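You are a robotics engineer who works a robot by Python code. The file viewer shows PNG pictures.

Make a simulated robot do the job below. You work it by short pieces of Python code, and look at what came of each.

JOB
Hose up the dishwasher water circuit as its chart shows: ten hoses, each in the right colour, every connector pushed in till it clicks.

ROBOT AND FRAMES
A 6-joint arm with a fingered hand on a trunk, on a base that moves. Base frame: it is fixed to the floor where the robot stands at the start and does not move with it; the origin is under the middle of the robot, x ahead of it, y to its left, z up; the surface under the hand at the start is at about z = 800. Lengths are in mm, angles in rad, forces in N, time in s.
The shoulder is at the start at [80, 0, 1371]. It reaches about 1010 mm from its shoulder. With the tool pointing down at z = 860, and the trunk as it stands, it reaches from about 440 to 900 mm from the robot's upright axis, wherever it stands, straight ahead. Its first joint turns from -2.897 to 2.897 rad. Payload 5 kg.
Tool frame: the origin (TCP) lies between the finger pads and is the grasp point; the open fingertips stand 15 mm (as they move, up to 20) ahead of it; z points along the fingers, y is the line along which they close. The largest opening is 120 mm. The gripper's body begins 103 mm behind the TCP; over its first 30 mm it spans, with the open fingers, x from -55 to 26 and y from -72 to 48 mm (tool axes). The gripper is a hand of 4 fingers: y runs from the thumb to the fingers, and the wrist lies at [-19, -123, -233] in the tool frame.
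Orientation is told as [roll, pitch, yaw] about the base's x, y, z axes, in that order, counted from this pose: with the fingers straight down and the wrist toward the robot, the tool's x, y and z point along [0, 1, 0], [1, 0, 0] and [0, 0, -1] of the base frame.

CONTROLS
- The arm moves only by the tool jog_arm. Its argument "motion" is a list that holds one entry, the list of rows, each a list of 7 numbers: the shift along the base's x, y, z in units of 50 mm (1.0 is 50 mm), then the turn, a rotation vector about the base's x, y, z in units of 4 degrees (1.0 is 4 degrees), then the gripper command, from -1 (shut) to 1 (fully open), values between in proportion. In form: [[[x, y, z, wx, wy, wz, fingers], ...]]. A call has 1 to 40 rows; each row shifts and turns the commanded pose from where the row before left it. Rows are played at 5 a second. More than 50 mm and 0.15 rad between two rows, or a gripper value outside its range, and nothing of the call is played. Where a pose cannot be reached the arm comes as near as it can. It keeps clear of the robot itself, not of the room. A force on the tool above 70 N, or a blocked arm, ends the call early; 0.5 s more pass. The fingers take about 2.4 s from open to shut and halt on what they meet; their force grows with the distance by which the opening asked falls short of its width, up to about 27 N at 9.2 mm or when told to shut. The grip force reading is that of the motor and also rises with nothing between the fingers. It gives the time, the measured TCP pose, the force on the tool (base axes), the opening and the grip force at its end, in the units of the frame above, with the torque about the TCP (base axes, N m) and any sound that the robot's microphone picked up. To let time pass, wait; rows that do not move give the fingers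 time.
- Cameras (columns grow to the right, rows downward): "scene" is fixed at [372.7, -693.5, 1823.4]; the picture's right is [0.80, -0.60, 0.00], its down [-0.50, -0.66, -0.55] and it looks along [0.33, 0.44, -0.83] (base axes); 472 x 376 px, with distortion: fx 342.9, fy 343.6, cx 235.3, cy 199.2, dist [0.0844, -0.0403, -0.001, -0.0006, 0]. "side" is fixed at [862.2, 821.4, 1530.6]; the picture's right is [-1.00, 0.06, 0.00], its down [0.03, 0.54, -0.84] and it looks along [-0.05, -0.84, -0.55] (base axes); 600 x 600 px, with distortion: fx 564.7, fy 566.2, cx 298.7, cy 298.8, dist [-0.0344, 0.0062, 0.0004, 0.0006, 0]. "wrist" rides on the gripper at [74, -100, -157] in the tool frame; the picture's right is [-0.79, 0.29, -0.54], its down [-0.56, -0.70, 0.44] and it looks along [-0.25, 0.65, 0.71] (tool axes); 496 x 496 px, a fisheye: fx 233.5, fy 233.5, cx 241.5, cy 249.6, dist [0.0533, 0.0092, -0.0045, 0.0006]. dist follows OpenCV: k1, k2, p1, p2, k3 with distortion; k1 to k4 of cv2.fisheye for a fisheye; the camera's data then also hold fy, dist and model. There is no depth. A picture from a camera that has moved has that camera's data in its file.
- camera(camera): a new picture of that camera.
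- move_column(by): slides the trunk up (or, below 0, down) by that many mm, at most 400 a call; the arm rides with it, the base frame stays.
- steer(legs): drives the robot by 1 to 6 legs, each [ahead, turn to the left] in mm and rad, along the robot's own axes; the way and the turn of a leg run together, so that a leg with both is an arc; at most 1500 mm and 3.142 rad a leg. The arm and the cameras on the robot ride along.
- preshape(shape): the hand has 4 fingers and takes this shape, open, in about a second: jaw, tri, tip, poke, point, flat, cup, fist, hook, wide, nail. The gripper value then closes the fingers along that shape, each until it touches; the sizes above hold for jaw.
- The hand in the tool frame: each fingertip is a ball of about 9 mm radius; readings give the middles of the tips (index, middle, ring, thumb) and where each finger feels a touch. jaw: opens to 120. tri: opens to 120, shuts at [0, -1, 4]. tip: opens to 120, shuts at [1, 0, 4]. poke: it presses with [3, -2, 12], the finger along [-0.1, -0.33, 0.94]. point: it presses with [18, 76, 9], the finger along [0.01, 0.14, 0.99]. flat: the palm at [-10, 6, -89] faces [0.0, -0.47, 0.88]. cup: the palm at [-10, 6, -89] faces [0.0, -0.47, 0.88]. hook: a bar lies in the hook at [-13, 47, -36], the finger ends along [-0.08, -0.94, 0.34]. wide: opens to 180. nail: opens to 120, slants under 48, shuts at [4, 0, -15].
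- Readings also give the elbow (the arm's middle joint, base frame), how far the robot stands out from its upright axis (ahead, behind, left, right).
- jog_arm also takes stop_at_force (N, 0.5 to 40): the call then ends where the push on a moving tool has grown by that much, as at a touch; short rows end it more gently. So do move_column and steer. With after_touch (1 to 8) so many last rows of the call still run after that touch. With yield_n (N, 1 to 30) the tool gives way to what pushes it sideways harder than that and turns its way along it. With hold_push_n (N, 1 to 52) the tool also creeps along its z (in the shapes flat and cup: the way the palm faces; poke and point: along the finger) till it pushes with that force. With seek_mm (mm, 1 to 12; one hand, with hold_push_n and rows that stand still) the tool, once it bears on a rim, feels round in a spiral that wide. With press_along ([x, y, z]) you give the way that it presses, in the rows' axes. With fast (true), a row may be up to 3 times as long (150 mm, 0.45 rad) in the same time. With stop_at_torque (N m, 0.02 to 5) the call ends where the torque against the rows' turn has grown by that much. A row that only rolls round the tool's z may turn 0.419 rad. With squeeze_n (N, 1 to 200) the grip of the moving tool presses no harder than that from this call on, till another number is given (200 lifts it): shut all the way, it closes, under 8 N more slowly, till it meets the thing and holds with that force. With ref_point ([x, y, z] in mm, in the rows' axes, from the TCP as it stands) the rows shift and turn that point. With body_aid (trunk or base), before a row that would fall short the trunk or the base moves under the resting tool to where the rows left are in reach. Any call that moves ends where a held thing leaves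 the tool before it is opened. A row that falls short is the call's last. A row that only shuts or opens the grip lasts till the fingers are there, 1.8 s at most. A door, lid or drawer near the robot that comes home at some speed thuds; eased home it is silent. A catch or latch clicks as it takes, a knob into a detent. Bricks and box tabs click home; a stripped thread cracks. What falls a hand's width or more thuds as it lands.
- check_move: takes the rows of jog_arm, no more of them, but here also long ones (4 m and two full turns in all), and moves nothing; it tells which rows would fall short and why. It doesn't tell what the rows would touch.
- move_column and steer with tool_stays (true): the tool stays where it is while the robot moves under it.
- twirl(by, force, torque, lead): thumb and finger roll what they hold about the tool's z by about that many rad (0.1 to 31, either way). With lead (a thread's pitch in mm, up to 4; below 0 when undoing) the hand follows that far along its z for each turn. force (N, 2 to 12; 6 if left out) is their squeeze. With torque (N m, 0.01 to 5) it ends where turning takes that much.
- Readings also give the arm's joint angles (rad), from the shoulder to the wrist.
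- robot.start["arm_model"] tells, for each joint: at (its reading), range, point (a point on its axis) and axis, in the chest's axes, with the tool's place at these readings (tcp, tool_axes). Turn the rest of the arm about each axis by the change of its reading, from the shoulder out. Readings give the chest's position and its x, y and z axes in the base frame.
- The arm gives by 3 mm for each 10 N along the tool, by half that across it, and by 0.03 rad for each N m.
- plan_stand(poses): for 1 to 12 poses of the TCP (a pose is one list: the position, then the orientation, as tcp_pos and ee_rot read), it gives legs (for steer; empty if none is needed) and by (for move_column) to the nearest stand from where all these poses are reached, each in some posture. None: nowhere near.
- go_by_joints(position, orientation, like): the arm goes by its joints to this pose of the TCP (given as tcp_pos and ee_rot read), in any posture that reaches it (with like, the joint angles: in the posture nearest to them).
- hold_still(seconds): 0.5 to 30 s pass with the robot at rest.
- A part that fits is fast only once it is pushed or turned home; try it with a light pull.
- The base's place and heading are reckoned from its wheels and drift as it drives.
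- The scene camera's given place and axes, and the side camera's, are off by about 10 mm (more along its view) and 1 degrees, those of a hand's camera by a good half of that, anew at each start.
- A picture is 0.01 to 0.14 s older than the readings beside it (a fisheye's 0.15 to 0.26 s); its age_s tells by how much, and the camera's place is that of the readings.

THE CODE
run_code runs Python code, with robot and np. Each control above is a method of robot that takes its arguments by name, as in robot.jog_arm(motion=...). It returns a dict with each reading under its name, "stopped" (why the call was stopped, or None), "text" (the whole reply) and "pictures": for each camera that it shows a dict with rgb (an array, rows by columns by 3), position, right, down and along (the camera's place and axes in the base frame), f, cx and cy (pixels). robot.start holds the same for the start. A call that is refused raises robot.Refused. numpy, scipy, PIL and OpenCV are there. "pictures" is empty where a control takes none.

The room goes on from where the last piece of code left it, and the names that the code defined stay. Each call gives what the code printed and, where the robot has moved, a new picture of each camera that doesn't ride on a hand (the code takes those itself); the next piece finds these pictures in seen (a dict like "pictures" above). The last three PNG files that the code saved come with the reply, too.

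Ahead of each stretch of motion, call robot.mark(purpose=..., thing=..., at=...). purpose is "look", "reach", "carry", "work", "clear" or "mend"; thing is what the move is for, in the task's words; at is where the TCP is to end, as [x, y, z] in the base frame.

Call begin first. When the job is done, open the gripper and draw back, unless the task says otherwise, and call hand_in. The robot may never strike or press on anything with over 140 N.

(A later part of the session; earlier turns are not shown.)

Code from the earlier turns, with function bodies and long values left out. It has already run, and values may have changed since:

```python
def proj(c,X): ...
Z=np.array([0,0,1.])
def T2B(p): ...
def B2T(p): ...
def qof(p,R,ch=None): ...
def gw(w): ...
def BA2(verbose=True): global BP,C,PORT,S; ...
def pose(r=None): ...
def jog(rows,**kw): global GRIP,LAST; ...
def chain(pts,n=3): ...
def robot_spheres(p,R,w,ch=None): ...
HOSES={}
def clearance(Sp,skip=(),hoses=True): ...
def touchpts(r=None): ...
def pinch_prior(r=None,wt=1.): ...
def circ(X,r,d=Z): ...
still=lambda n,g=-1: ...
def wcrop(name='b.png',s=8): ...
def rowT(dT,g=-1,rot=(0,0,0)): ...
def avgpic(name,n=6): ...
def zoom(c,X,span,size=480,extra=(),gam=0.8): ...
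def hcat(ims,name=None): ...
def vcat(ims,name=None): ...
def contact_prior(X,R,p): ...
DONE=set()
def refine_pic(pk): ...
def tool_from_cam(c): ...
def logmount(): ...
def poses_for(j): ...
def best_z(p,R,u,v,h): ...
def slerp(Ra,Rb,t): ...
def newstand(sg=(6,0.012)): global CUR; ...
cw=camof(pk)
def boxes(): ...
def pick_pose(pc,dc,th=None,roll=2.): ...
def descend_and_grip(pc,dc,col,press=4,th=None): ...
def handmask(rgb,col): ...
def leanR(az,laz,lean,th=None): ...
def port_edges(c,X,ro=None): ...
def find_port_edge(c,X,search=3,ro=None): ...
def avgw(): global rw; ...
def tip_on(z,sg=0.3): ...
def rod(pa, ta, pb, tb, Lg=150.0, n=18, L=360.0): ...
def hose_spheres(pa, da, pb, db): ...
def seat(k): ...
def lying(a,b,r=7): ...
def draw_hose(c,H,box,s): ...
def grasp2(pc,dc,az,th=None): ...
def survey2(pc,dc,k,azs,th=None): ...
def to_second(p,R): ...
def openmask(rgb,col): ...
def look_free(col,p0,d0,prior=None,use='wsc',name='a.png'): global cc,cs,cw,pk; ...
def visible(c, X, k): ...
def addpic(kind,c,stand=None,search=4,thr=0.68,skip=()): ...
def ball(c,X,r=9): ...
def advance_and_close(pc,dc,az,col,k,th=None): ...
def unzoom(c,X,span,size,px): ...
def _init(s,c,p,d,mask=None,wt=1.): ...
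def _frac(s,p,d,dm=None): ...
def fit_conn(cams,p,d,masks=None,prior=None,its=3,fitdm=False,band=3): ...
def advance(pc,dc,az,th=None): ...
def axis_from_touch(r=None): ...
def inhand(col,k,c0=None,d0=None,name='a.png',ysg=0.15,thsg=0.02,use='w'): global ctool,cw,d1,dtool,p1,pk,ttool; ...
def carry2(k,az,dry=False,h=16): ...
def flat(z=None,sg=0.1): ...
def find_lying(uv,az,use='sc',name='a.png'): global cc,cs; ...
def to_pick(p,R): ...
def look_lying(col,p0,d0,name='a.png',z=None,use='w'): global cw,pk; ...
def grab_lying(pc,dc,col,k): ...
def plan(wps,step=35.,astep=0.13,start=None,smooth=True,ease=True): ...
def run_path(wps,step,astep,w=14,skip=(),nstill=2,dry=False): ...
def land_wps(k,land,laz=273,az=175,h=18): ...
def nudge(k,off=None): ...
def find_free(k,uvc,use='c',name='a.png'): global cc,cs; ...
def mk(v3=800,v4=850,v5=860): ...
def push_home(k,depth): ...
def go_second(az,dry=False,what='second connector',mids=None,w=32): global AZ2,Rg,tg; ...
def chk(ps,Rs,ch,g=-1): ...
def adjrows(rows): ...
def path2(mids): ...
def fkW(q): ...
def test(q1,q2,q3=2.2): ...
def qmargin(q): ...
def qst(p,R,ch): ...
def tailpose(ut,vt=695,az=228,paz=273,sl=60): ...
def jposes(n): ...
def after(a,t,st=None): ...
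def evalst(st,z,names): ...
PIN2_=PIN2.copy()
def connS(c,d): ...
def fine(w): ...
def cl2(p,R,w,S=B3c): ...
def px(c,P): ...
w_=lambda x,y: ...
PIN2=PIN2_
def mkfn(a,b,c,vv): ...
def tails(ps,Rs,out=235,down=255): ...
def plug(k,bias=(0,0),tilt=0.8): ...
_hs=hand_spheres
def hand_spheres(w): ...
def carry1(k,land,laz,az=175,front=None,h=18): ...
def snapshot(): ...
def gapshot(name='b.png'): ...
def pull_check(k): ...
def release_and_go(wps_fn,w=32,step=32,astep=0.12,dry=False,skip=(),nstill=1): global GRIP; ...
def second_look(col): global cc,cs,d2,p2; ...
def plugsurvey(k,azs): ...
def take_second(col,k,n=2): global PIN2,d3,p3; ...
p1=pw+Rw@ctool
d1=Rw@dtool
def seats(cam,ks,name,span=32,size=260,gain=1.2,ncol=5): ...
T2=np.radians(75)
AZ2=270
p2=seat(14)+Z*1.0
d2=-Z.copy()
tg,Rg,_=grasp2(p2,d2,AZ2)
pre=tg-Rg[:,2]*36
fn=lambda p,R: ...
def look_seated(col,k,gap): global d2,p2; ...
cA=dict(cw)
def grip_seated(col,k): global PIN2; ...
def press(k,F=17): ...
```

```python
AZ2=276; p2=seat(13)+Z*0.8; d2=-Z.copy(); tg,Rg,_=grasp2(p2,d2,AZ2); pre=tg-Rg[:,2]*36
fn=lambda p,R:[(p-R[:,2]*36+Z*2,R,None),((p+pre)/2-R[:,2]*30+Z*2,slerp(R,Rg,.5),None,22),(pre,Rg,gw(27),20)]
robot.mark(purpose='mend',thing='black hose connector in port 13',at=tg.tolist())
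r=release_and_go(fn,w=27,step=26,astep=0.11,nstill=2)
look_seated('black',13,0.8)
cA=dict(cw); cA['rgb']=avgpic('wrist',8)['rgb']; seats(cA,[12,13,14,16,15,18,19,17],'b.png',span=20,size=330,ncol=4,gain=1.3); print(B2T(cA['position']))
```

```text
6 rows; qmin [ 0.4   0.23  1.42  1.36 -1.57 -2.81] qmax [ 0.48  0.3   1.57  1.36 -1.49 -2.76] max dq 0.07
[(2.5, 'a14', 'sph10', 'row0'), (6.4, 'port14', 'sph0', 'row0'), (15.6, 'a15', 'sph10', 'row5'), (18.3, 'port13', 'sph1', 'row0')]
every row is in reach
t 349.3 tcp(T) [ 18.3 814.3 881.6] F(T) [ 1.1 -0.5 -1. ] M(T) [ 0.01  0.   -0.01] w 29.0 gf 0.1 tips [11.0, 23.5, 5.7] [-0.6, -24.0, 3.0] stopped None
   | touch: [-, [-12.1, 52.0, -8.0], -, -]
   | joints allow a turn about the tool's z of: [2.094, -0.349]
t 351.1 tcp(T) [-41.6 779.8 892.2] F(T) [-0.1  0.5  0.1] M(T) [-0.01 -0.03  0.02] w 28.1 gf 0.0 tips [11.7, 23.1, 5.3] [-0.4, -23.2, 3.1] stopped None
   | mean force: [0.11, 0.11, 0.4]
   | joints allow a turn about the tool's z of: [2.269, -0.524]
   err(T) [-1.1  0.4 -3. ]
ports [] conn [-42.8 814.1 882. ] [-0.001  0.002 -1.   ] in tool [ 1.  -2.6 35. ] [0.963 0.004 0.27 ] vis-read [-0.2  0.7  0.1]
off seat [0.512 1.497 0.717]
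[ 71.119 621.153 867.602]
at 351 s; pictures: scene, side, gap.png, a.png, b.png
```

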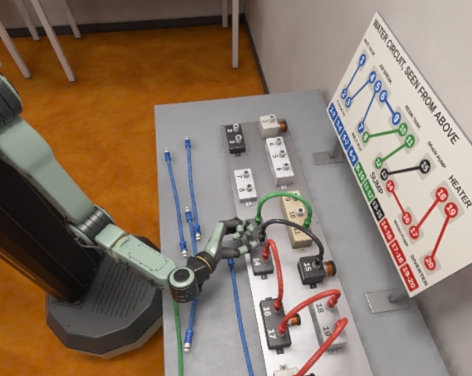

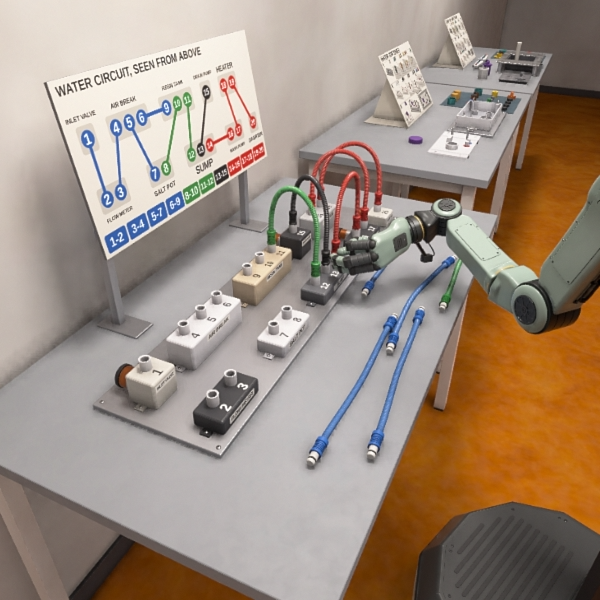

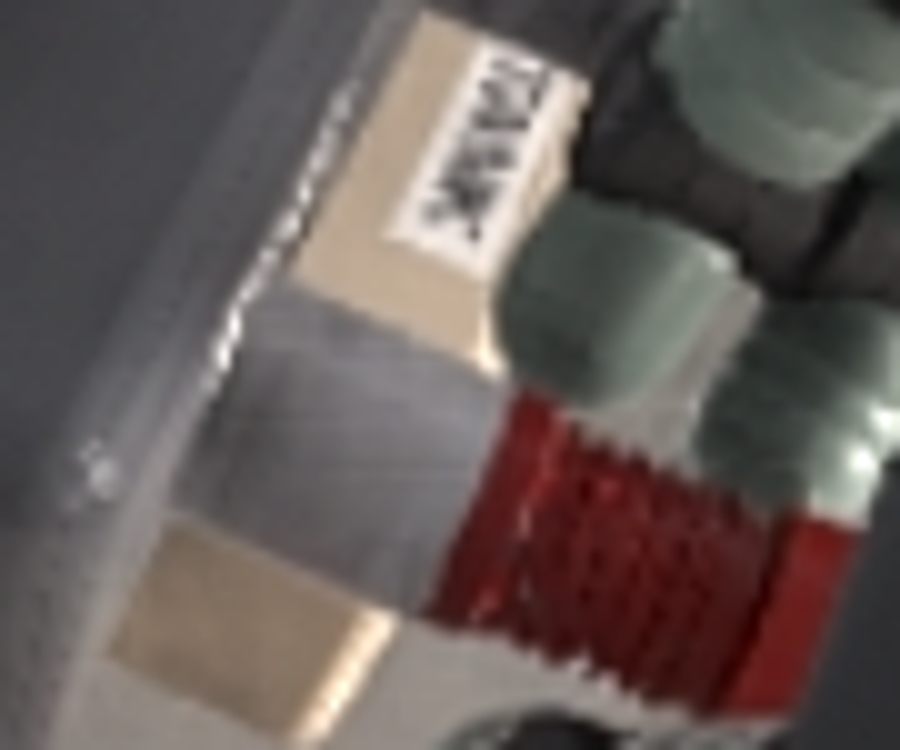

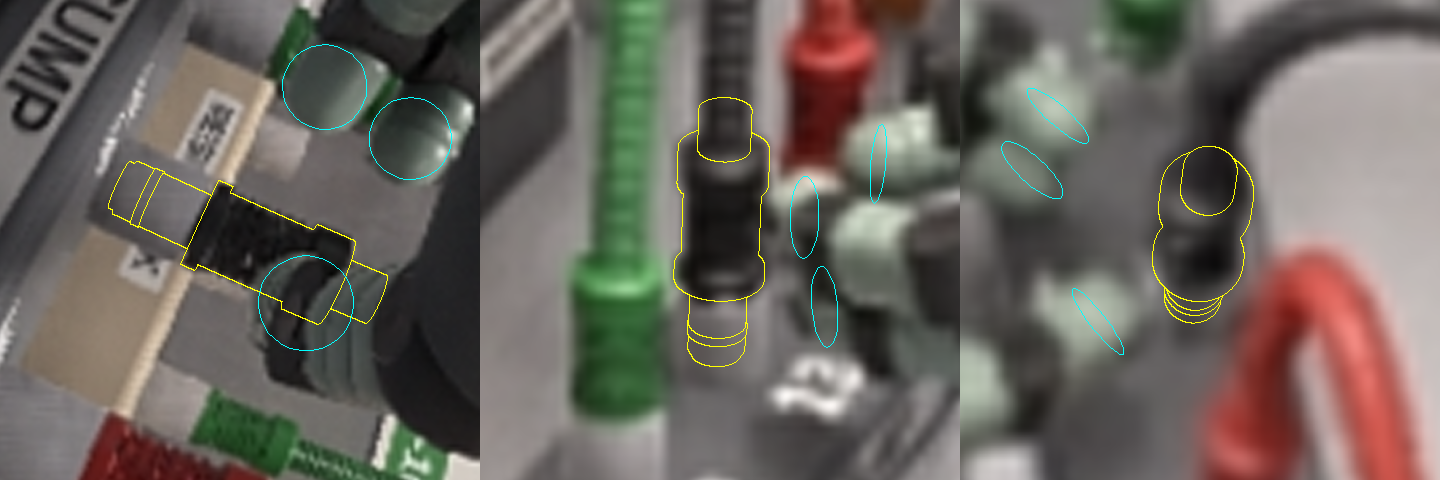

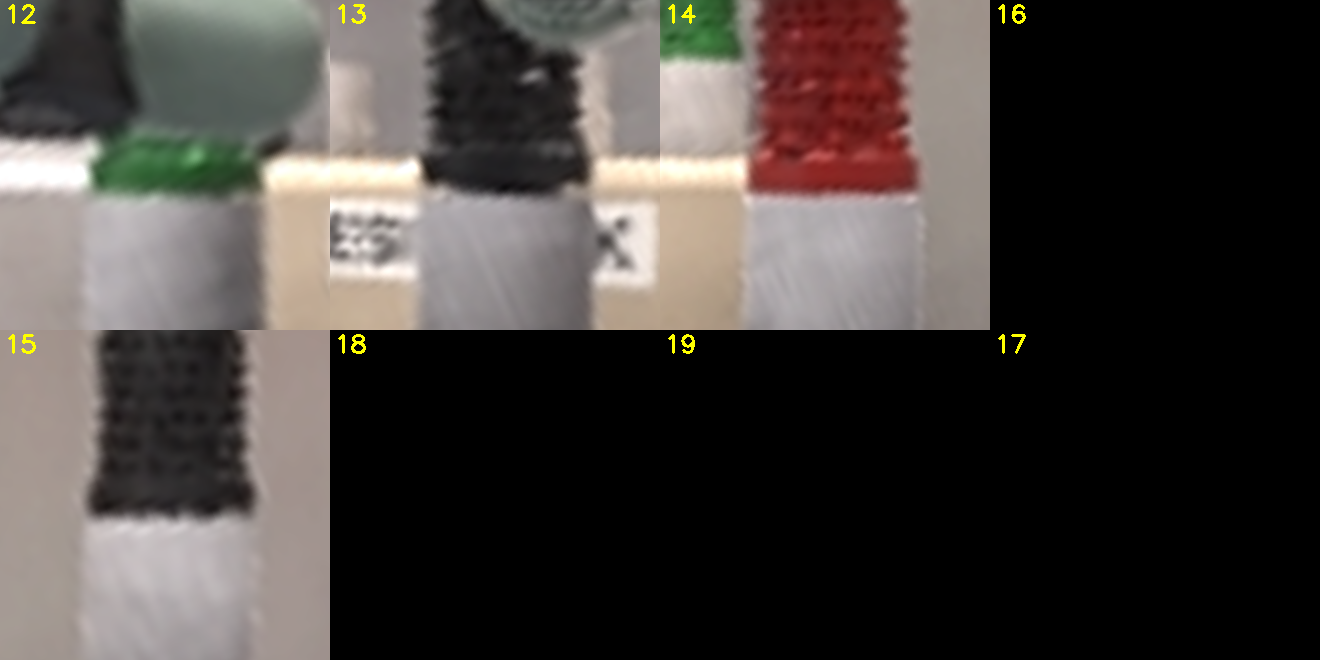

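```python
r=grip_seated('black',13)
r=press(13)
AZ2=240; p2=seat(16)+Z*2.0; d2=-Z.copy(); tg,Rg,_=grasp2(p2,d2,AZ2); pre=tg-Rg[:,2]*36
fn=lambda p,R:[(p-R[:,2]*40+Z*4,R,None),(T2B([40,755,905]),slerp(R,Rg,.45),None),(pre-Rg[:,2]*16+T2B([-8,-2,2]),slerp(R,Rg,.95),gw(31)),(pre,Rg,gw(31),20)]
robot.mark(purpose='mend',thing='red hose connector in port 16',at=tg.tolist())
r=release_and_go(fn,w=27,step=32,astep=0.11,nstill=2)
look_seated('red',16,2.0)
cA=dict(cw); cA['rgb']=avgpic('wrist',8)['rgb']; seats(cA,[13,14,16,17,15,18,19,20],'b.png',span=20,size=330,ncol=4,gain=1.3); print(B2T(cA['position']))
```

```text
delta [-1.763 33.927 -6.214] [ 0.    -0.01  -0.006]
t 352.0 tcp(T) [-42.1 812.8 887.1] F(T) [ 0.6 -0.8  0.4] M(T) [-0.01  0.03  0.01] w 28.1 gf 0.1 tips [11.7, 23.1, 5.3] [-0.4, -23.2, 3.1] stopped None
   | joints allow a turn about the tool's z of: [2.269, -0.349]
t 353.9 tcp(T) [-42.8 814.  885.8] F(T) [-0.6  0.1 -0.6] M(T) [-0.03 -0.01  0.01] w 16.3 gf 27.2 tips [11.3, 17.0, 4.6] [-0.3, -15.3, 3.4] stopped None
   | mean force: [0.51, 0.61, 0.28]
   | touch: [[11.6, 10.7, 5.3], [-10.6, 11.7, 3.1], -, [0.1, -7.2, 2.9]]
   | joints allow a turn about the tool's z of: [2.269, -0.349]
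[[11.3, 17.0, 4.6], [-10.9, 17.0, 3.4], [-33.3, -7.2, -75.7], [-0.3, -15.3, 3.4]]
t 355.2 tcp(T) [-42.8 813.  882.4] F(T) [-2.1  2.6 20.3] M(T) [0.01 0.21 0.  ] w 16.1 gf 26.8 tips [10.6, 16.5, 4.6] [-1.7, -15.0, 1.7] stopped None
   | touch: [[12.5, 11.6, 5.2], [-11.0, 11.0, 3.2], -, [-0.8, -8.0, 2.2]]
   | joints allow a turn about the tool's z of: [2.094, -0.349]
pressed [ 0.1 -1.  -3.4]
9 rows; qmin [ 0.38  0.17  1.5   1.21 -1.55 -2.79] qmax [ 0.55  0.25  1.66  1.36 -1.09 -2.61] max dq 0.1
[(5.9, 'a15', 'sph10', 'row0'), (9.7, 'port13', 'sph0', 'row0'), (16.0, 'a14', 'sph10', 'row8'), (20.4, 'a11', 'sph10', 'row0')]
every row is in reach
t 356.9 tcp(T) [-42.4 813.7 883.8] F(T) [ 0.5  1.1 -0.2] M(T) [-0.03 -0.03 -0.04] w 23.9 gf 0.0 tips [11.7, 19.7, 3.5] [-0.6, -18.9, 3.1] stopped None
   | joints allow a turn about the tool's z of: [2.269, -0.349]
t 359.2 tcp(T) [150.6 783.3 897.1] F(T) [-0.2 -0.2  0. ] M(T) [-0.01 -0.03  0.  ] w 29.5 gf 0.0 tips [10.2, 24.5, 5.2] [-1.7, -25.2, 4.3] stopped None
   | mean force: [-0.29, -0.67, -0.08]
   | joints allow a turn about the tool's z of: [1.571, -1.222]
   err(T) [ 1.4 -1.3  0.7]
ports [] conn [164.5 813.1 883.2] [ 0.007  0.003 -1.   ] in tool [ 4.4  1.5 36.3] [ 0.961 -0.002  0.277] vis-read [-1.7 -0.2  0.2]
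off seat [-2.012 -0.07   1.967]
[145.82  587.738 873.109]
at 359 s; pictures: scene, side, gap.png, a.png, b.png
```

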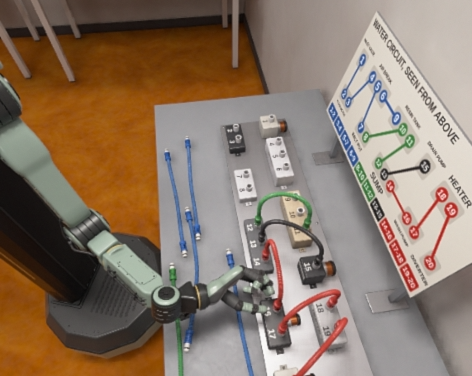

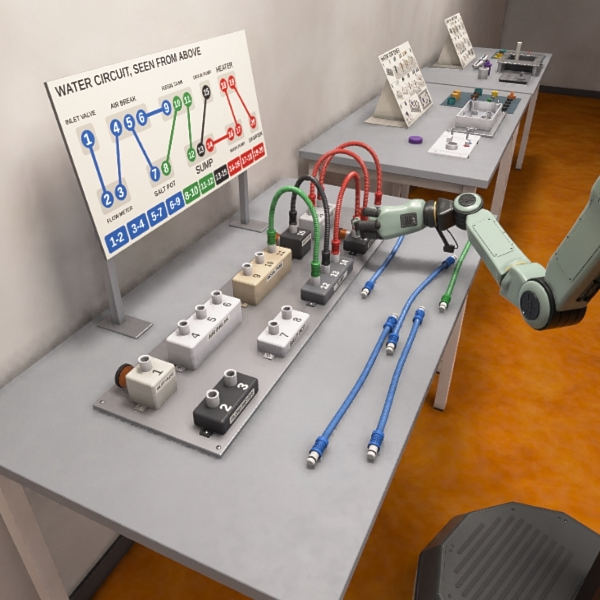

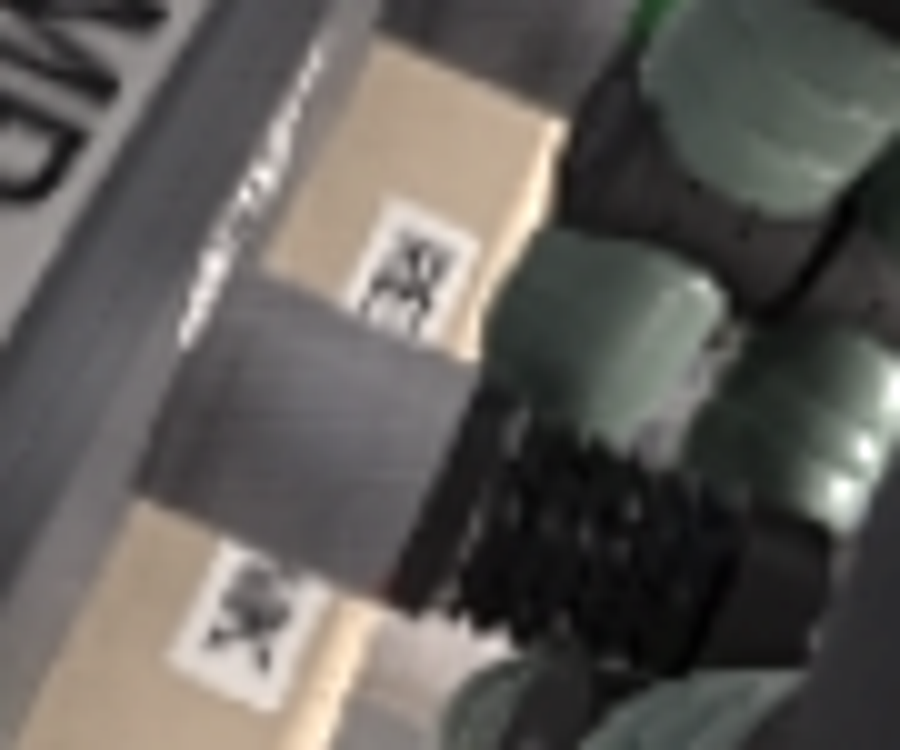

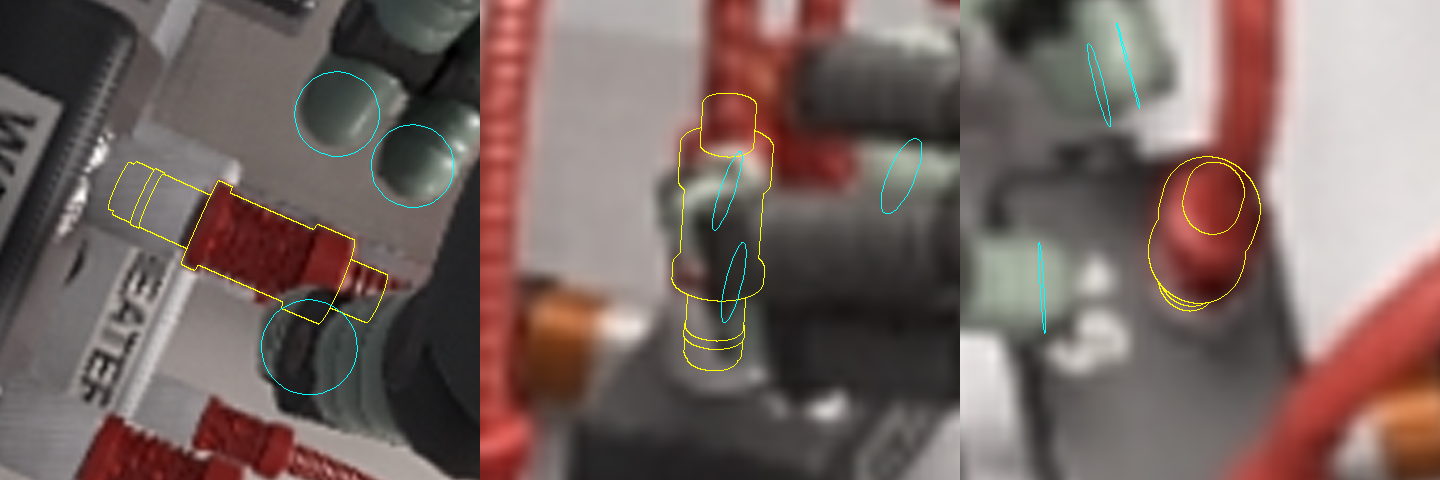

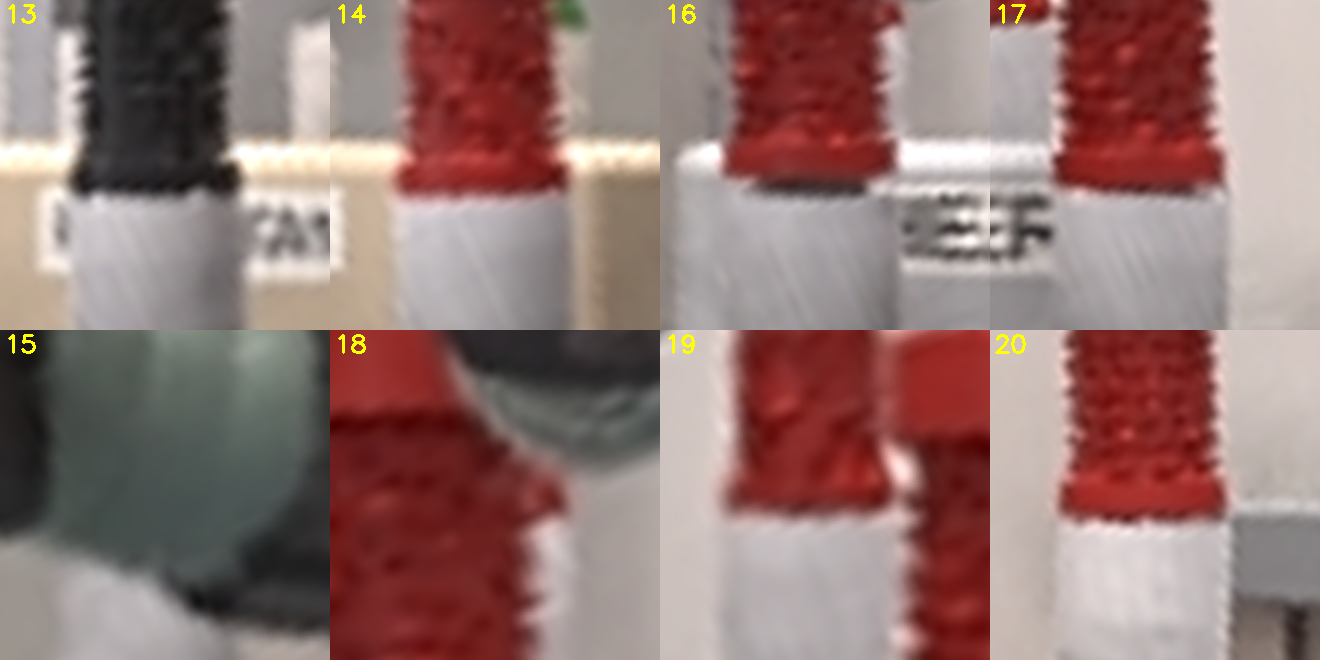

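```python
from scipy.ndimage import map_coordinates as mc
def gapprof(cam,k,half=3.5,side=0):
    v=PORT[k]-cam['position']; v[2]=0; v/=np.linalg.norm(v); t=np.cross(Z,v); zs=np.arange(-6,6.01,0.25); out=[]
    for z in zs:
        P=np.array([PORT[k]-v*8.5+t*(s+side)+Z*z for s in np.linspace(-half,half,15)]); uv=proj(cam,P)
        out.append([mc(cam['rgb'][...,c].astype(float),[uv[:,1],uv[:,0]],order=1).mean() for c in range(3)])
    return zs,np.array(out)
def gapred(cam,k,side=0):
    zs,o=gapprof(cam,k,side=side); g=o[:,1]; hi=g[zs<-3].mean(); lo=g[zs>4].mean(); zr=np.interp(-(hi+lo)/2,-np.minimum.accumulate(g),zs)
    a=np.clip((g-lo)/(hi-lo),0,1); Rp=o[zs<-3,0].mean(); m=(zs>zr+1.0)&(zs<zr+4.5); Rc=o[m,0].max(); exp=a*Rp+(1-a)*Rc; w=(zs>zr-2.5)&(zs<zs[m][o[m,0].argmax()])
    return round(zr,2),round(float(((exp-o[:,0])[w]).sum()*0.25/(Rc-50)),2),round(Rc)
for k in (14,16,17,19,20): print(k,gapred(cA,k),round(np.linalg.norm(PORT[k]-cA['position'])))
import matplotlib; 
```

```text
14 (np.float64(0.54), 0.46, 123) 260
16 (np.float64(0.52), 2.39, 103) 226
17 (np.float64(0.61), 1.24, 117) 240
19 (np.float64(1.04), 0.71, 109) 380
20 (np.float64(0.83), 0.68, 128) 302
Traceback (most recent call last):
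  File "code181", line 13, in <module>
    import matplotlib;
    ^^^^^^^^^^^^^^^^^
ModuleNotFoundError: No module named 'matplotlib'
at 359 s; pictures: none, as the robot has not moved
```

```python
DONE.discard(16)
r=grip_seated('red',16)
r=jog([rowT([0,0,6]),rowT([0,0,7]),rowT([0,0,7]),rowT([0,0,5])]+still(2))
at=axis_from_touch(); d0=np.array([np.sin(T2),0,np.cos(T2)])
pw,Rw=inhand('red',16,[4.2,at[1]*0.8,at[2]+1.2],d0,thsg=0.02)
```

```text
delta [15.14  30.69  -9.992] [-0.01  -0.009 -0.002]
t 360.2 tcp(T) [165.8 816.1 887. ] F(T) [-0.4 -0.3  0.5] M(T) [-0.    0.01  0.  ] w 29.5 gf 0.1 tips [10.2, 24.5, 5.2] [-1.7, -25.2, 4.3] stopped None
   | joints allow a turn about the tool's z of: [1.396, -1.047]
t 361.7 tcp(T) [166.1 816.  887.2] F(T) [0.1 1.2 0.9] M(T) [-0.02  0.04  0.02] w 14.8 gf 26.6 tips [10.7, 14.9, 4.5] [-0.4, -17.4, 2.4] stopped None
   | mean force: [0.34, -0.68, 0.34]
   | touch: [[12.2, 10.8, 5.0], [-10.0, 9.3, 1.6], -, [0.4, -9.2, 1.8]]
   | joints allow a turn about the tool's z of: [1.396, -1.047]
[[10.7, 14.9, 4.5], [-11.2, 15.0, 5.0], [-32.9, -8.9, -72.7], [-0.4, -17.4, 2.4]]
t 363.1 tcp(T) [166.3 814.3 913. ] F(T) [ 0.8 -0.7 -0.5] M(T) [0. 0. 0.] w 13.4 gf 26.7 tips [10.7, 14.9, 4.5] [1.6, -16.8, 3.1] stopped None
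   | mean force: [-0.27, -0.05, 0.15]
   | touch: [[12.3, 10.2, 5.3], [-9.9, 9.5, 1.5], -, [0.8, -10.5, 1.8]]
   | joints allow a turn about the tool's z of: [1.396, -1.222]
   | heard: pop
ports seen [] touch axis [ 1.2 -0.3  0.7] in tool [ 3.4 -0.5  2.6] [ 0.958 -0.016  0.286] theta 73.4 tip-port [0.7 3.4 6.8] d [ 0.033  0.016 -0.999] vis-read [-1.5  0.5 -1.4]
at 363 s; pictures: scene, side, a.png
```

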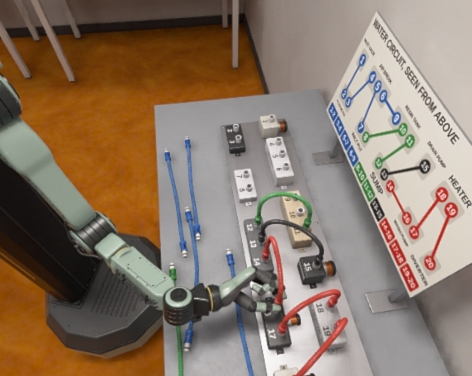

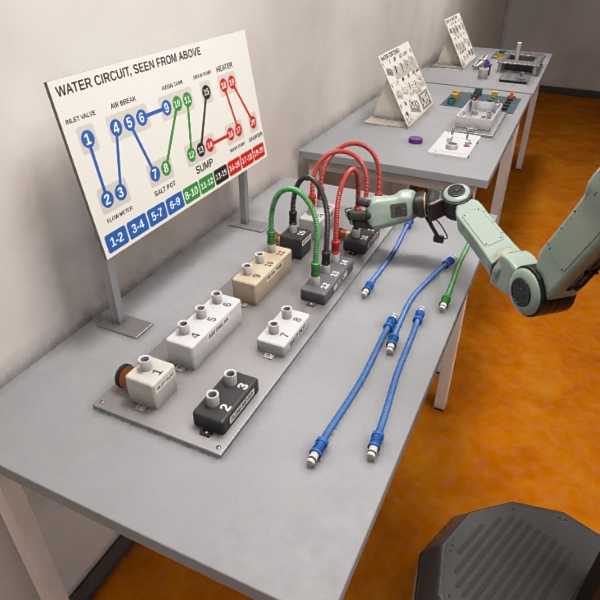

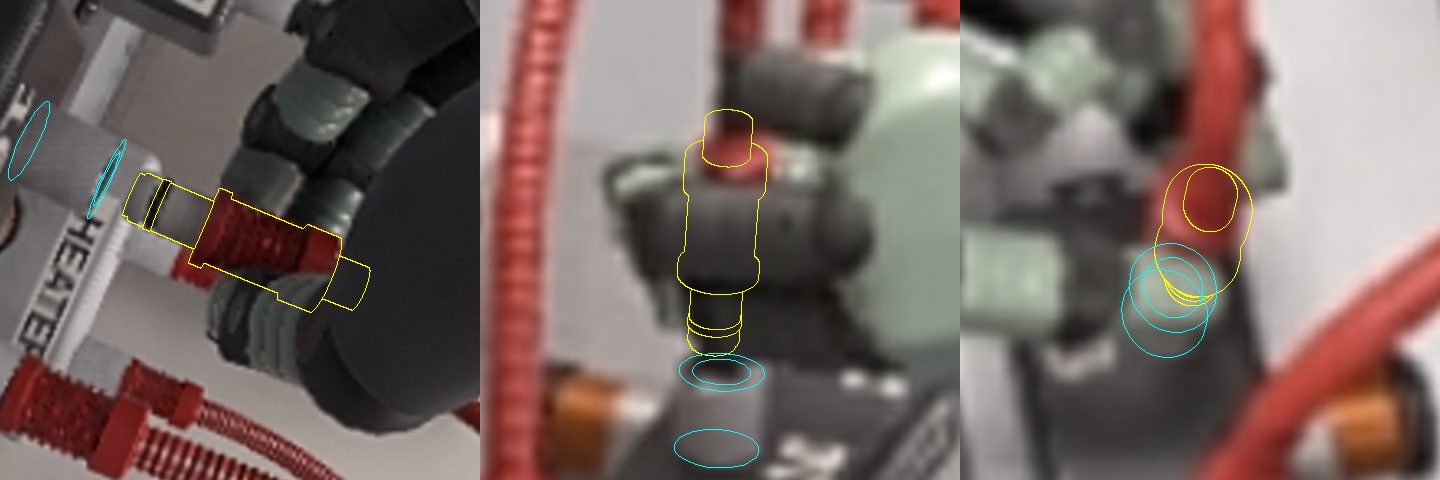

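```python
off=B2T(p1+35*d1-PORT[16])
ok=plug(16,bias=(-off[0]+0.2,-off[1]-1.2),tilt=0)
```

```text
t 364.0 tcp(T) [165.1 816.4 910.7] F(T) [ 0.8  0.3 -0.3] M(T) [-0.01  0.03 -0.02] w 13.4 gf 27.4 tips [10.7, 14.9, 4.5] [1.6, -16.8, 3.1] stopped None
   | touch: [[12.6, 9.1, 4.8], [-10.4, 9.8, 2.1], -, [1.8, -9.6, 3.0]]
   | joints allow a turn about the tool's z of: [1.396, -1.222]
above rim [-1.   0.9  4.5]
t 365.5 tcp(T) [164.5 815.3 896. ] F(T) [-0.7 -0.2  3.1] M(T) [-0.03  0.05  0.01] w 13.4 gf 26.3 tips [10.7, 14.9, 4.5] [0.2, -16.9, 3.2] stopped None
   | touch: [[11.9, 9.9, 4.9], [-9.8, 10.0, 2.1], -, [0.2, -9.1, 2.1]]
   | joints allow a turn about the tool's z of: [1.396, -1.222]
tip [ -1.6  -0.2 -10.2]
t 367.2 tcp(T) [165.3 815.8 883. ] F(T) [-1.8 -1.  18.7] M(T) [0.08 0.15 0.  ] w 13.3 gf 26.9 tips [9.9, 15.8, 3.8] [-0.5, -17.2, 3.0] stopped None
   | touch: [[11.6, 10.2, 5.0], [-10.1, 10.2, 1.4], -, [-0.7, -9.8, 1.9]]
   | joints allow a turn about the tool's z of: [1.396, -1.047]
   | heard: snap
push moved [  0.9   0.5 -13. ]
t 368.3 tcp(T) [165.1 816.5 885.5] F(T) [ 0.9 -0.6 -3.3] M(T) [-0.01  0.02 -0.01] w 13.0 gf 27.2 tips [10.6, 14.9, 3.9] [-0.1, -17.6, 3.3] stopped None
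   | touch: [[12.1, 9.4, 5.2], [-9.4, 10.0, 1.7], -, [1.1, -10.0, 1.9]]
   | joints allow a turn about the tool's z of: [1.396, -1.222]
pull rose 2.5 F 3.3
t 368.7 tcp(T) [165.5 816.4 885.7] F(T) [-0.8 -1.5 -5.4] M(T) [-0.04  0.08  0.  ] w 13.0 gf 27.0 tips [10.6, 14.9, 3.9] [-0.1, -17.6, 3.3] stopped None
   | touch: [[11.4, 9.6, 4.5], [-9.4, 10.3, 1.5], -, [1.2, -9.3, 2.1]]
   | joints allow a turn about the tool's z of: [1.396, -1.047]
pull rose 2.7 F 5.4
t 369.3 tcp(T) [165.2 816.4 885.3] F(T) [ 1.1 -1.2  1.6] M(T) [0.02 0.05 0.01] w 13.0 gf 27.2 tips [10.6, 14.9, 3.9] [-0.1, -17.6, 3.3] stopped None
   | touch: [[12.2, 9.0, 4.4], [-9.7, 9.5, 1.9], -, [0.1, -9.5, 2.3]]
   | joints allow a turn about the tool's z of: [1.396, -1.047]
HELD
at 369 s; pictures: scene, side, b.png
```

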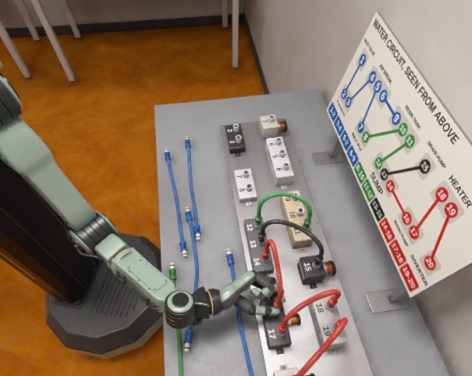

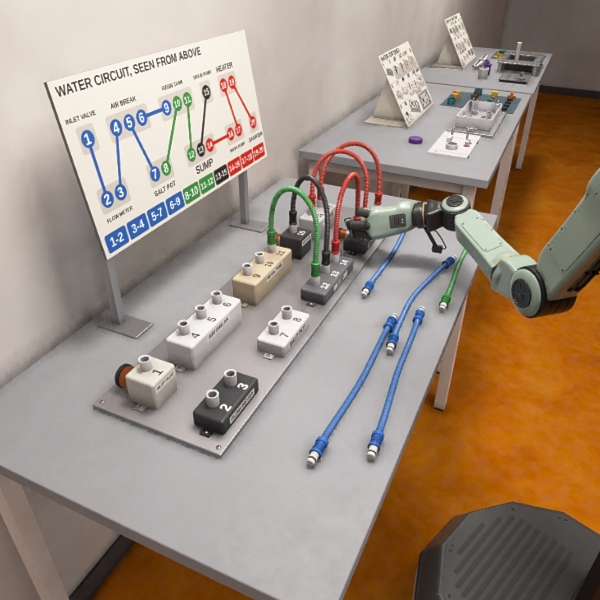

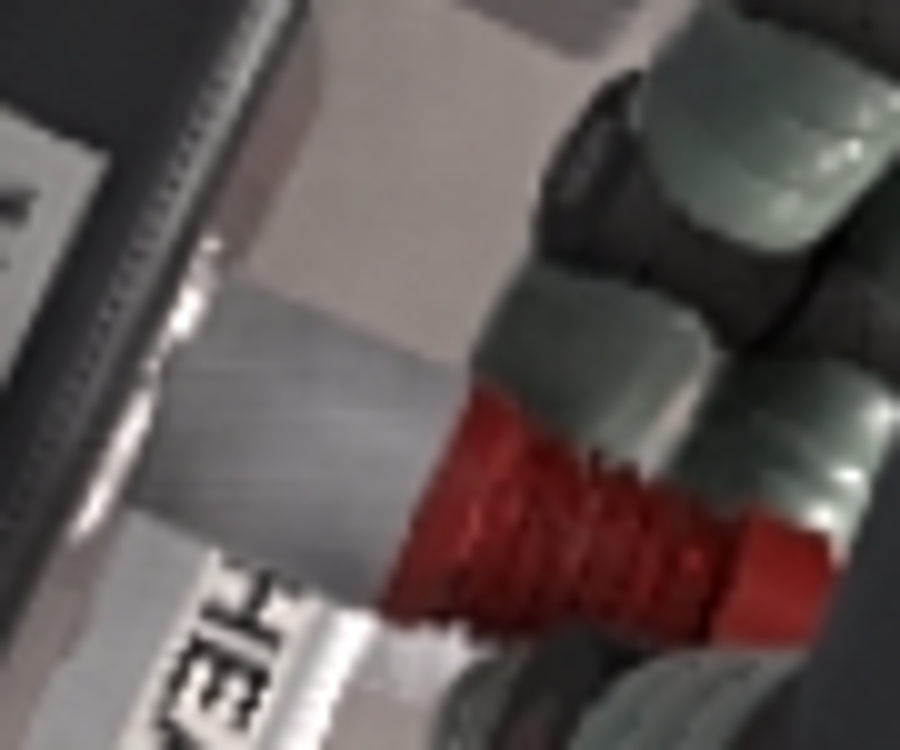

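```python
_hs0=_hs
def hand_spheres(w):
    S=_hs0(w); S[:15,3]+=1.3; h=w/2
    return np.r_[S,[(-12,h+26,-13,12.5),(11,h+24,-13,12.5),(-12,h+28,-28,12.5),(11,h+26,-28,12.5)]]
for az in (255,262,268,274,280):
  for th in (68,75):
    tg,R,_=grasp2(seat(17),-Z,az,np.radians(th)); q=qof(tg,R); qp=qof(tg-R[:,2]*36,R)
    H=HOSES['a18']; HOSES['a18']=H[np.linalg.norm(H[:,:3]-seat(17),axis=1)>36]
    print(az,th,clearance(robot_spheres(tg,R,27),skip=('port17',))[:2],None if q is None else q.round(2),None if qp is None else qp.round(2)); HOSES['a18']=H
```

```text
255 68 [(-2.2, 'a14', 56), (4.1, 'port16', 56)] [ 0.61  0.65  0.93  1.26 -1.39 -2.84] [ 0.65  0.57  1.12  1.25 -1.46 -2.75]
255 75 [(-3.0, 'a14', 57), (2.8, 'port16', 56)] [ 0.63  0.63  0.89  1.37 -1.37 -2.99] [ 0.66  0.54  1.08  1.35 -1.43 -2.9 ]
262 68 [(-2.3, 'a14', 55), (4.6, 'port16', 56)] [ 0.63  0.77  0.7   1.27 -1.49 -2.98] [ 0.67  0.67  0.93  1.27 -1.57 -2.87]
262 75 [(-2.8, 'a14', 55), (3.3, 'port16', 56)] [ 0.64  0.77  0.64  1.37 -1.48 -3.13] [ 0.68  0.65  0.88  1.36 -1.54 -3.02]
268 68 [(-1.6, 'a14', 55), (5.6, 'port16', 56)] [ 0.63  0.97  0.29  1.26 -1.53  3.07] [ 0.67  0.79  0.71  1.26 -1.64 -3.  ]
268 75 [(-1.5, 'a14', 55), (4.2, 'port16', 56)] None [ 0.69  0.79  0.62  1.35 -1.63  3.12]
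274 68 [(0.3, 'a14', 55), (7.7, 'port16', 56)] None None
274 75 [(0.9, 'a14', 55), (6.2, 'port16', 56)] None None
280 68 [(3.1, 'a14', 55), (10.6, 'port16', 56)] None None
280 75 [(4.0, 'a14', 55), (9.1, 'port16', 56)] None None
at 369 s; pictures: none, as the robot has not moved
```

```python
for az in (258,264,270):
  for th in (55,60,64):
    tg,R,_=grasp2(seat(17)+Z*0.8,-Z,az,np.radians(th)); tg=tg-R[:,2]*1.0-R[:,1]*0.8; q=qof(tg-Z*6,R); qp=qof(tg-R[:,2]*36,R)
    H=HOSES['a18']; HOSES['a18']=H[np.linalg.norm(H[:,:3]-seat(17),axis=1)>36]
    print(az,th,clearance(robot_spheres(tg,R,26),skip=('port17',))[:3],None if q is None else q.round(2),None if qp is None else qp.round(2)); HOSES['a18']=H
```

```text
258 55 [(-0.6, 'a14', 57), (3.4, 'a18', 34), (8.9, 'port16', 56)] [ 0.59  0.77  0.83  1.09 -1.5  -2.68] [ 0.62  0.69  1.06  1.09 -1.59 -2.56]
258 60 [(-0.2, 'a14', 57), (7.5, 'a18', 34), (7.6, 'port16', 56)] [ 0.6   0.74  0.84  1.16 -1.47 -2.76] [ 0.64  0.65  1.07  1.15 -1.56 -2.64]
258 64 [(-0.3, 'a14', 55), (6.7, 'port16', 56), (10.8, 'a18', 34)] [ 0.61  0.72  0.84  1.21 -1.45 -2.83] [ 0.65  0.63  1.06  1.21 -1.53 -2.71]
264 55 [(0.1, 'a14', 55), (3.3, 'a18', 34), (9.6, 'port16', 56)] [ 0.6   0.88  0.61  1.1  -1.55 -2.82] [ 0.63  0.77  0.89  1.1  -1.66 -2.68]
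264 60 [(-0.2, 'a14', 55), (7.4, 'a18', 34), (8.4, 'port16', 56)] [ 0.61  0.85  0.62  1.16 -1.53 -2.9 ] [ 0.65  0.74  0.9   1.16 -1.63 -2.76]
264 64 [(-0.4, 'a14', 55), (7.4, 'port16', 56), (10.7, 'a18', 34)] [ 0.62  0.83  0.61  1.22 -1.52 -2.97] [ 0.66  0.72  0.89  1.21 -1.61 -2.83]
270 55 [(0.5, 'a14', 55), (3.2, 'a18', 34), (11.2, 'port16', 56)] None [ 0.63  0.89  0.67  1.09 -1.7  -2.82]
270 60 [(0.5, 'a14', 55), (7.3, 'a18', 34), (10.0, 'port16', 56)] None [ 0.65  0.86  0.67  1.15 -1.69 -2.9 ]
270 64 [(0.6, 'a14', 55), (9.1, 'port16', 56), (10.7, 'a18', 34)] None [ 0.66  0.85  0.65  1.2  -1.68 -2.97]
at 369 s; pictures: none, as the robot has not moved
```

```python
T2=np.radians(61); AZ2=258; p2=seat(17)+Z*0.8; d2=-Z.copy(); tg,Rg,_=grasp2(p2,d2,AZ2); pre=tg-Rg[:,2]*36
fn=lambda p,R:[(p-R[:,2]*38+Z*3,R,None),((p+pre)/2-R[:,2]*32+T2B([0,-6,5]),slerp(R,Rg,.55),None,24),(pre,Rg,gw(26),20)]
robot.mark(purpose='mend',thing='red hose connector in port 17',at=tg.tolist())
r=release_and_go(fn,w=28,step=26,astep=0.10,nstill=2)
look_seated('red',17,0.8)
cA=dict(cw); cA['rgb']=avgpic('wrist',8)['rgb']; seats(cA,[13,14,16,17,15,18,19,20],'b.png',span=20,size=330,ncol=4,gain=1.3); print(B2T(cA['position']))
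for k in (14,16,17,18,19,20): print(k,gapred(cA,k),round(np.linalg.norm(PORT[k]-cA['position'])))
```

```text
7 rows; qmin [ 0.5   0.23  1.07  1.17 -1.55 -2.66] qmax [ 0.64  0.64  1.57  1.21 -1.06 -2.56] max dq 0.17
[(2.1, 'a14', 'sph20', 'row0'), (14.6, 'a18', 'sph10', 'row6'), (14.9, 'port16', 'sph0', 'row0'), (25.6, 'port17', 'sph0', 'row6')]
every row is in reach
t 370.7 tcp(T) [163.9 814.9 884.1] F(T) [1.3 0.4 0. ] M(T) [-0.   -0.04  0.02] w 30.3 gf 0.1 tips [10.7, 23.1, 4.9] [0.1, -24.7, 3.0] stopped None
   | joints allow a turn about the tool's z of: [1.396, -1.047]
t 372.6 tcp(T) [218.2 783.1 901. ] F(T) [ 0.   0.  -1.1] M(T) [-0.02 -0.01  0.  ] w 25.6 gf 0.1 tips [11.8, 22.0, 5.3] [-0.2, -23.3, 3.7] stopped None
   | mean force: [-0.09, -0.55, -0.06]
   | joints allow a turn about the tool's z of: [2.094, -0.524]
   err(T) [-1.2 -0.8 -2. ]
ports [] conn [226.2 812.4 882.5] [ 0.013  0.004 -1.   ] in tool [ 1.  -1.1 35.6] [ 0.871 -0.015  0.492] vis-read [ 0.7 -0.5 -0.3]
off seat [-0.26  -0.881  1.225]
[276.73  595.061 916.17 ]
14 (np.float64(0.48), 0.74, 121) 343
16 (np.float64(0.38), 1.13, 74) 249
17 (np.float64(0.49), 1.46, 85) 230
18 (np.float64(-6.0), 0.33, 145) 370
19 (np.float64(0.45), 0.95, 113) 360
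20 (np.float64(0.72), 0.94, 129) 235
at 373 s; pictures: scene, side, gap.png, a.png, b.png
```

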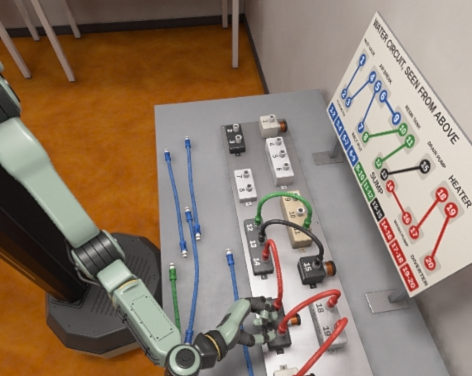

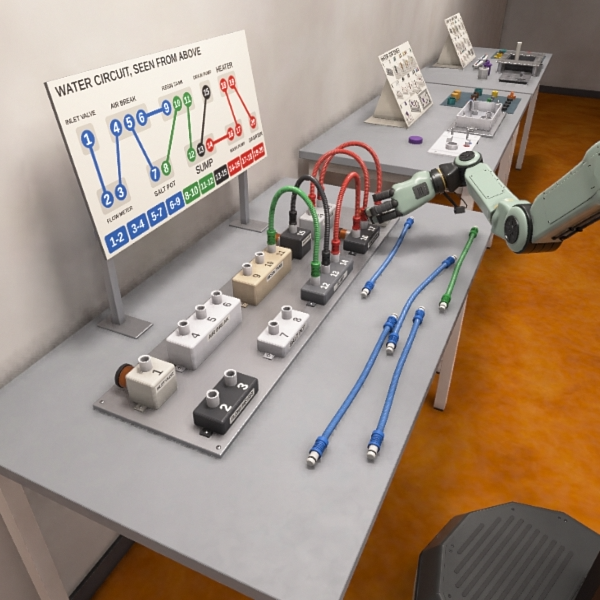

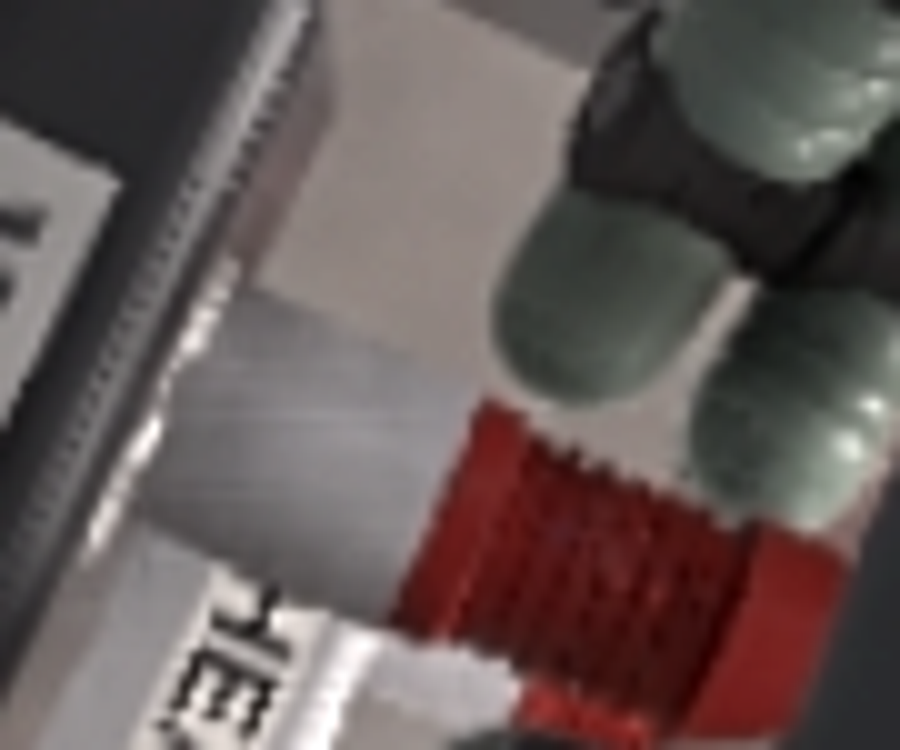

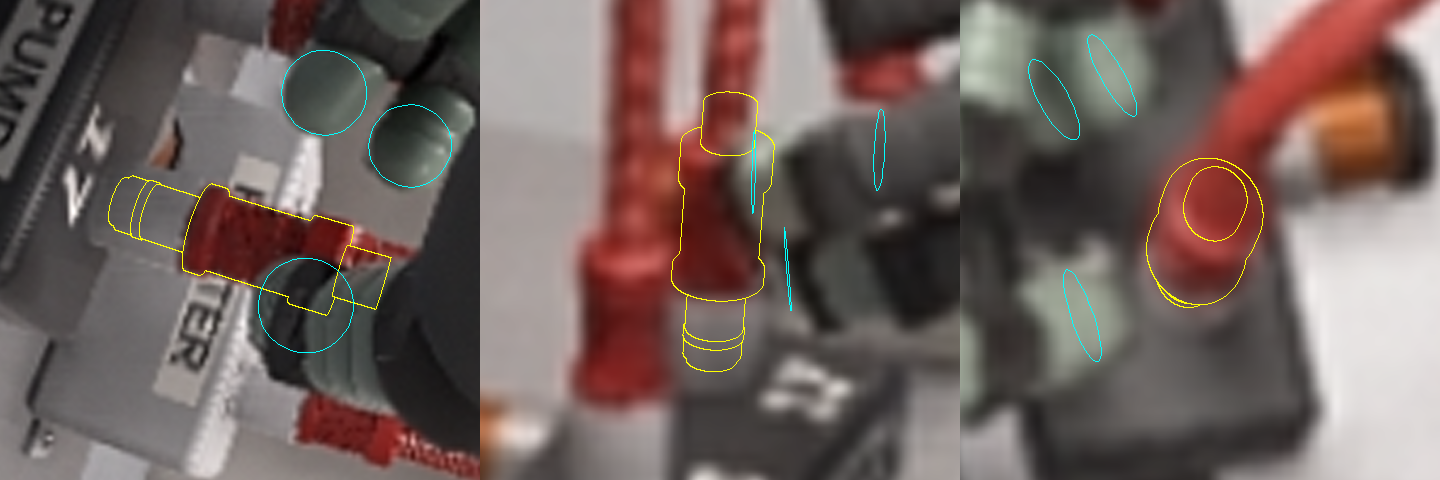

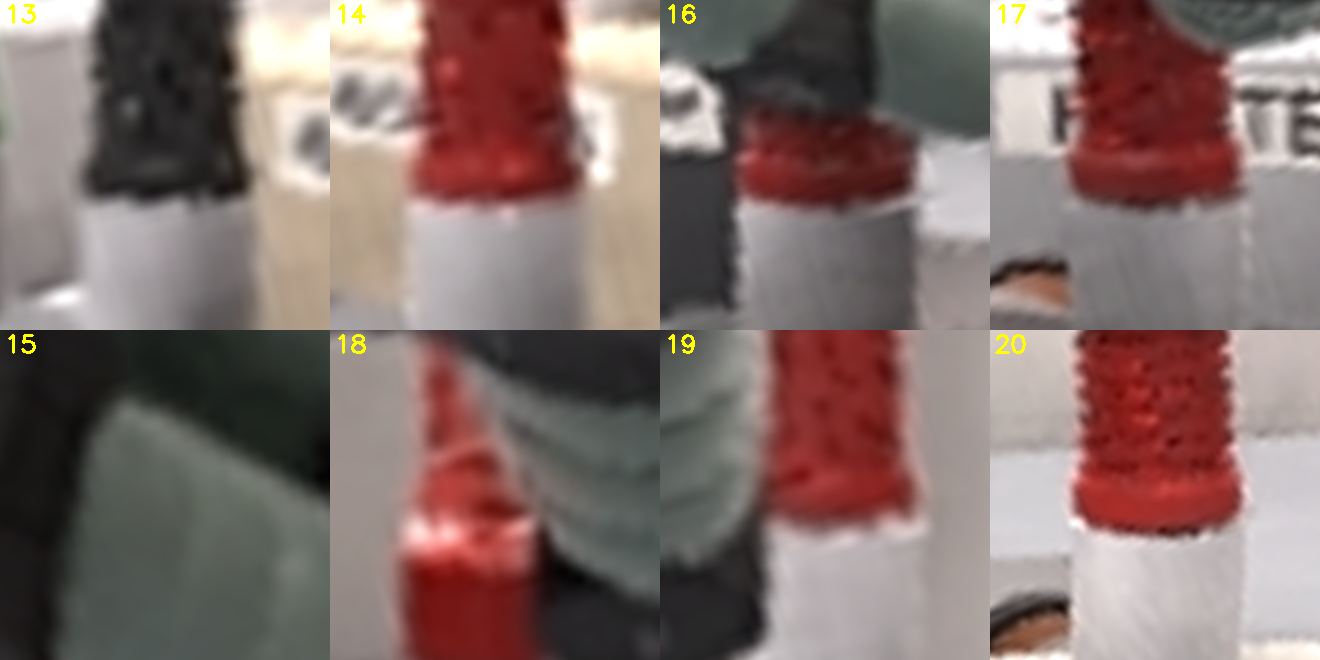

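```python
def grip_seated(col,k,pin=(-0.3,-0.7,-0.5)):
    global PIN2
    PIN2=np.array(pin); r=advance(p2,d2,AZ2); PIN2=PIN2_
    r=jog(still(3,-1)); print(r['fingertips']); return r
r=grip_seated('red',17,(-0.3,-0.2,-1.0))
r=press(17)
T2=np.radians(75)
pf,df=find_lying((5,528),180,use='sc')
tg,Rp=pick_pose(pf,df)
fn=lambda p,R:[(p-R[:,2]*38+Z*8,R,None),(T2B([170,700,915]),slerp(R,Rp,.25),None),(T2B([60,590,895]),slerp(R,Rp,.75),gw(30)),(tg+Z*22+T2B([8,10,25]),slerp(R,Rp,.97),gw(30)),(tg+Z*22,Rp,gw(30))]
release_and_go(fn,w=27,step=38,astep=0.13,nstill=2,dry=True)
```

```text
delta [  7.203  30.549 -14.491] [-0.003  0.001 -0.005]
t 373.9 tcp(T) [227.  810.6 889.8] F(T) [ 2.1 -2.8  2.9] M(T) [0.06 0.17 0.1 ] w 25.4 gf 0.1 tips [11.8, 22.0, 5.3] [-0.2, -23.3, 3.7] stopped None
   | touch: [-, [-6.0, 50.2, -11.7], -, -]
   | joints allow a turn about the tool's z of: [2.094, -0.524]
t 375.6 tcp(T) [227.4 811.9 886.9] F(T) [0.5 1.2 0.7] M(T) [-0.02 -0.02 -0.03] w 13.5 gf 27.1 tips [10.9, 15.6, 3.5] [-0.4, -16.4, 2.5] stopped None
   | mean force: [-0.4, 0.2, 1.55]
   | touch: [[9.8, 10.1, 6.4], [-11.5, 10.0, 3.3], -, [0.4, -8.5, 3.0]]
   | joints allow a turn about the tool's z of: [2.094, -0.524]
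[[10.9, 15.6, 3.5], [-12.1, 15.6, 4.5], [-33.4, -6.5, -75.3], [-0.4, -16.4, 2.5]]
t 377.0 tcp(T) [226.7 811.2 885. ] F(T) [-0.3  0.5 20.5] M(T) [0.09 0.33 0.06] w 13.7 gf 27.1 tips [10.4, 15.2, 4.2] [-1.6, -15.9, 3.5] stopped None
   | touch: [[10.1, 9.9, 6.6], [-11.7, 10.5, 3.0], -, [-1.5, -8.4, 3.7]]
   | joints allow a turn about the tool's z of: [2.269, -0.349]
pressed [-0.7 -0.7 -1.9]
lying at [  5.2 528.8 810.8] [-1.    -0.024  0.005]
16 rows; qmin [ 0.63 -0.03  0.99  0.7  -1.84 -2.7 ] qmax [ 0.69  0.67  2.15  1.17 -1.52 -0.72] max dq 0.19
[(4.8, 'a14', 'sph55', 'row0'), (6.4, 'a18', 'sph10', 'row0'), (11.6, 'G2', 'sph20', 'row15'), (19.0, 'port17', 'sph0', 'row0')]
every row is in reach
at 377 s; pictures: scene, side, b.png, a.png
```

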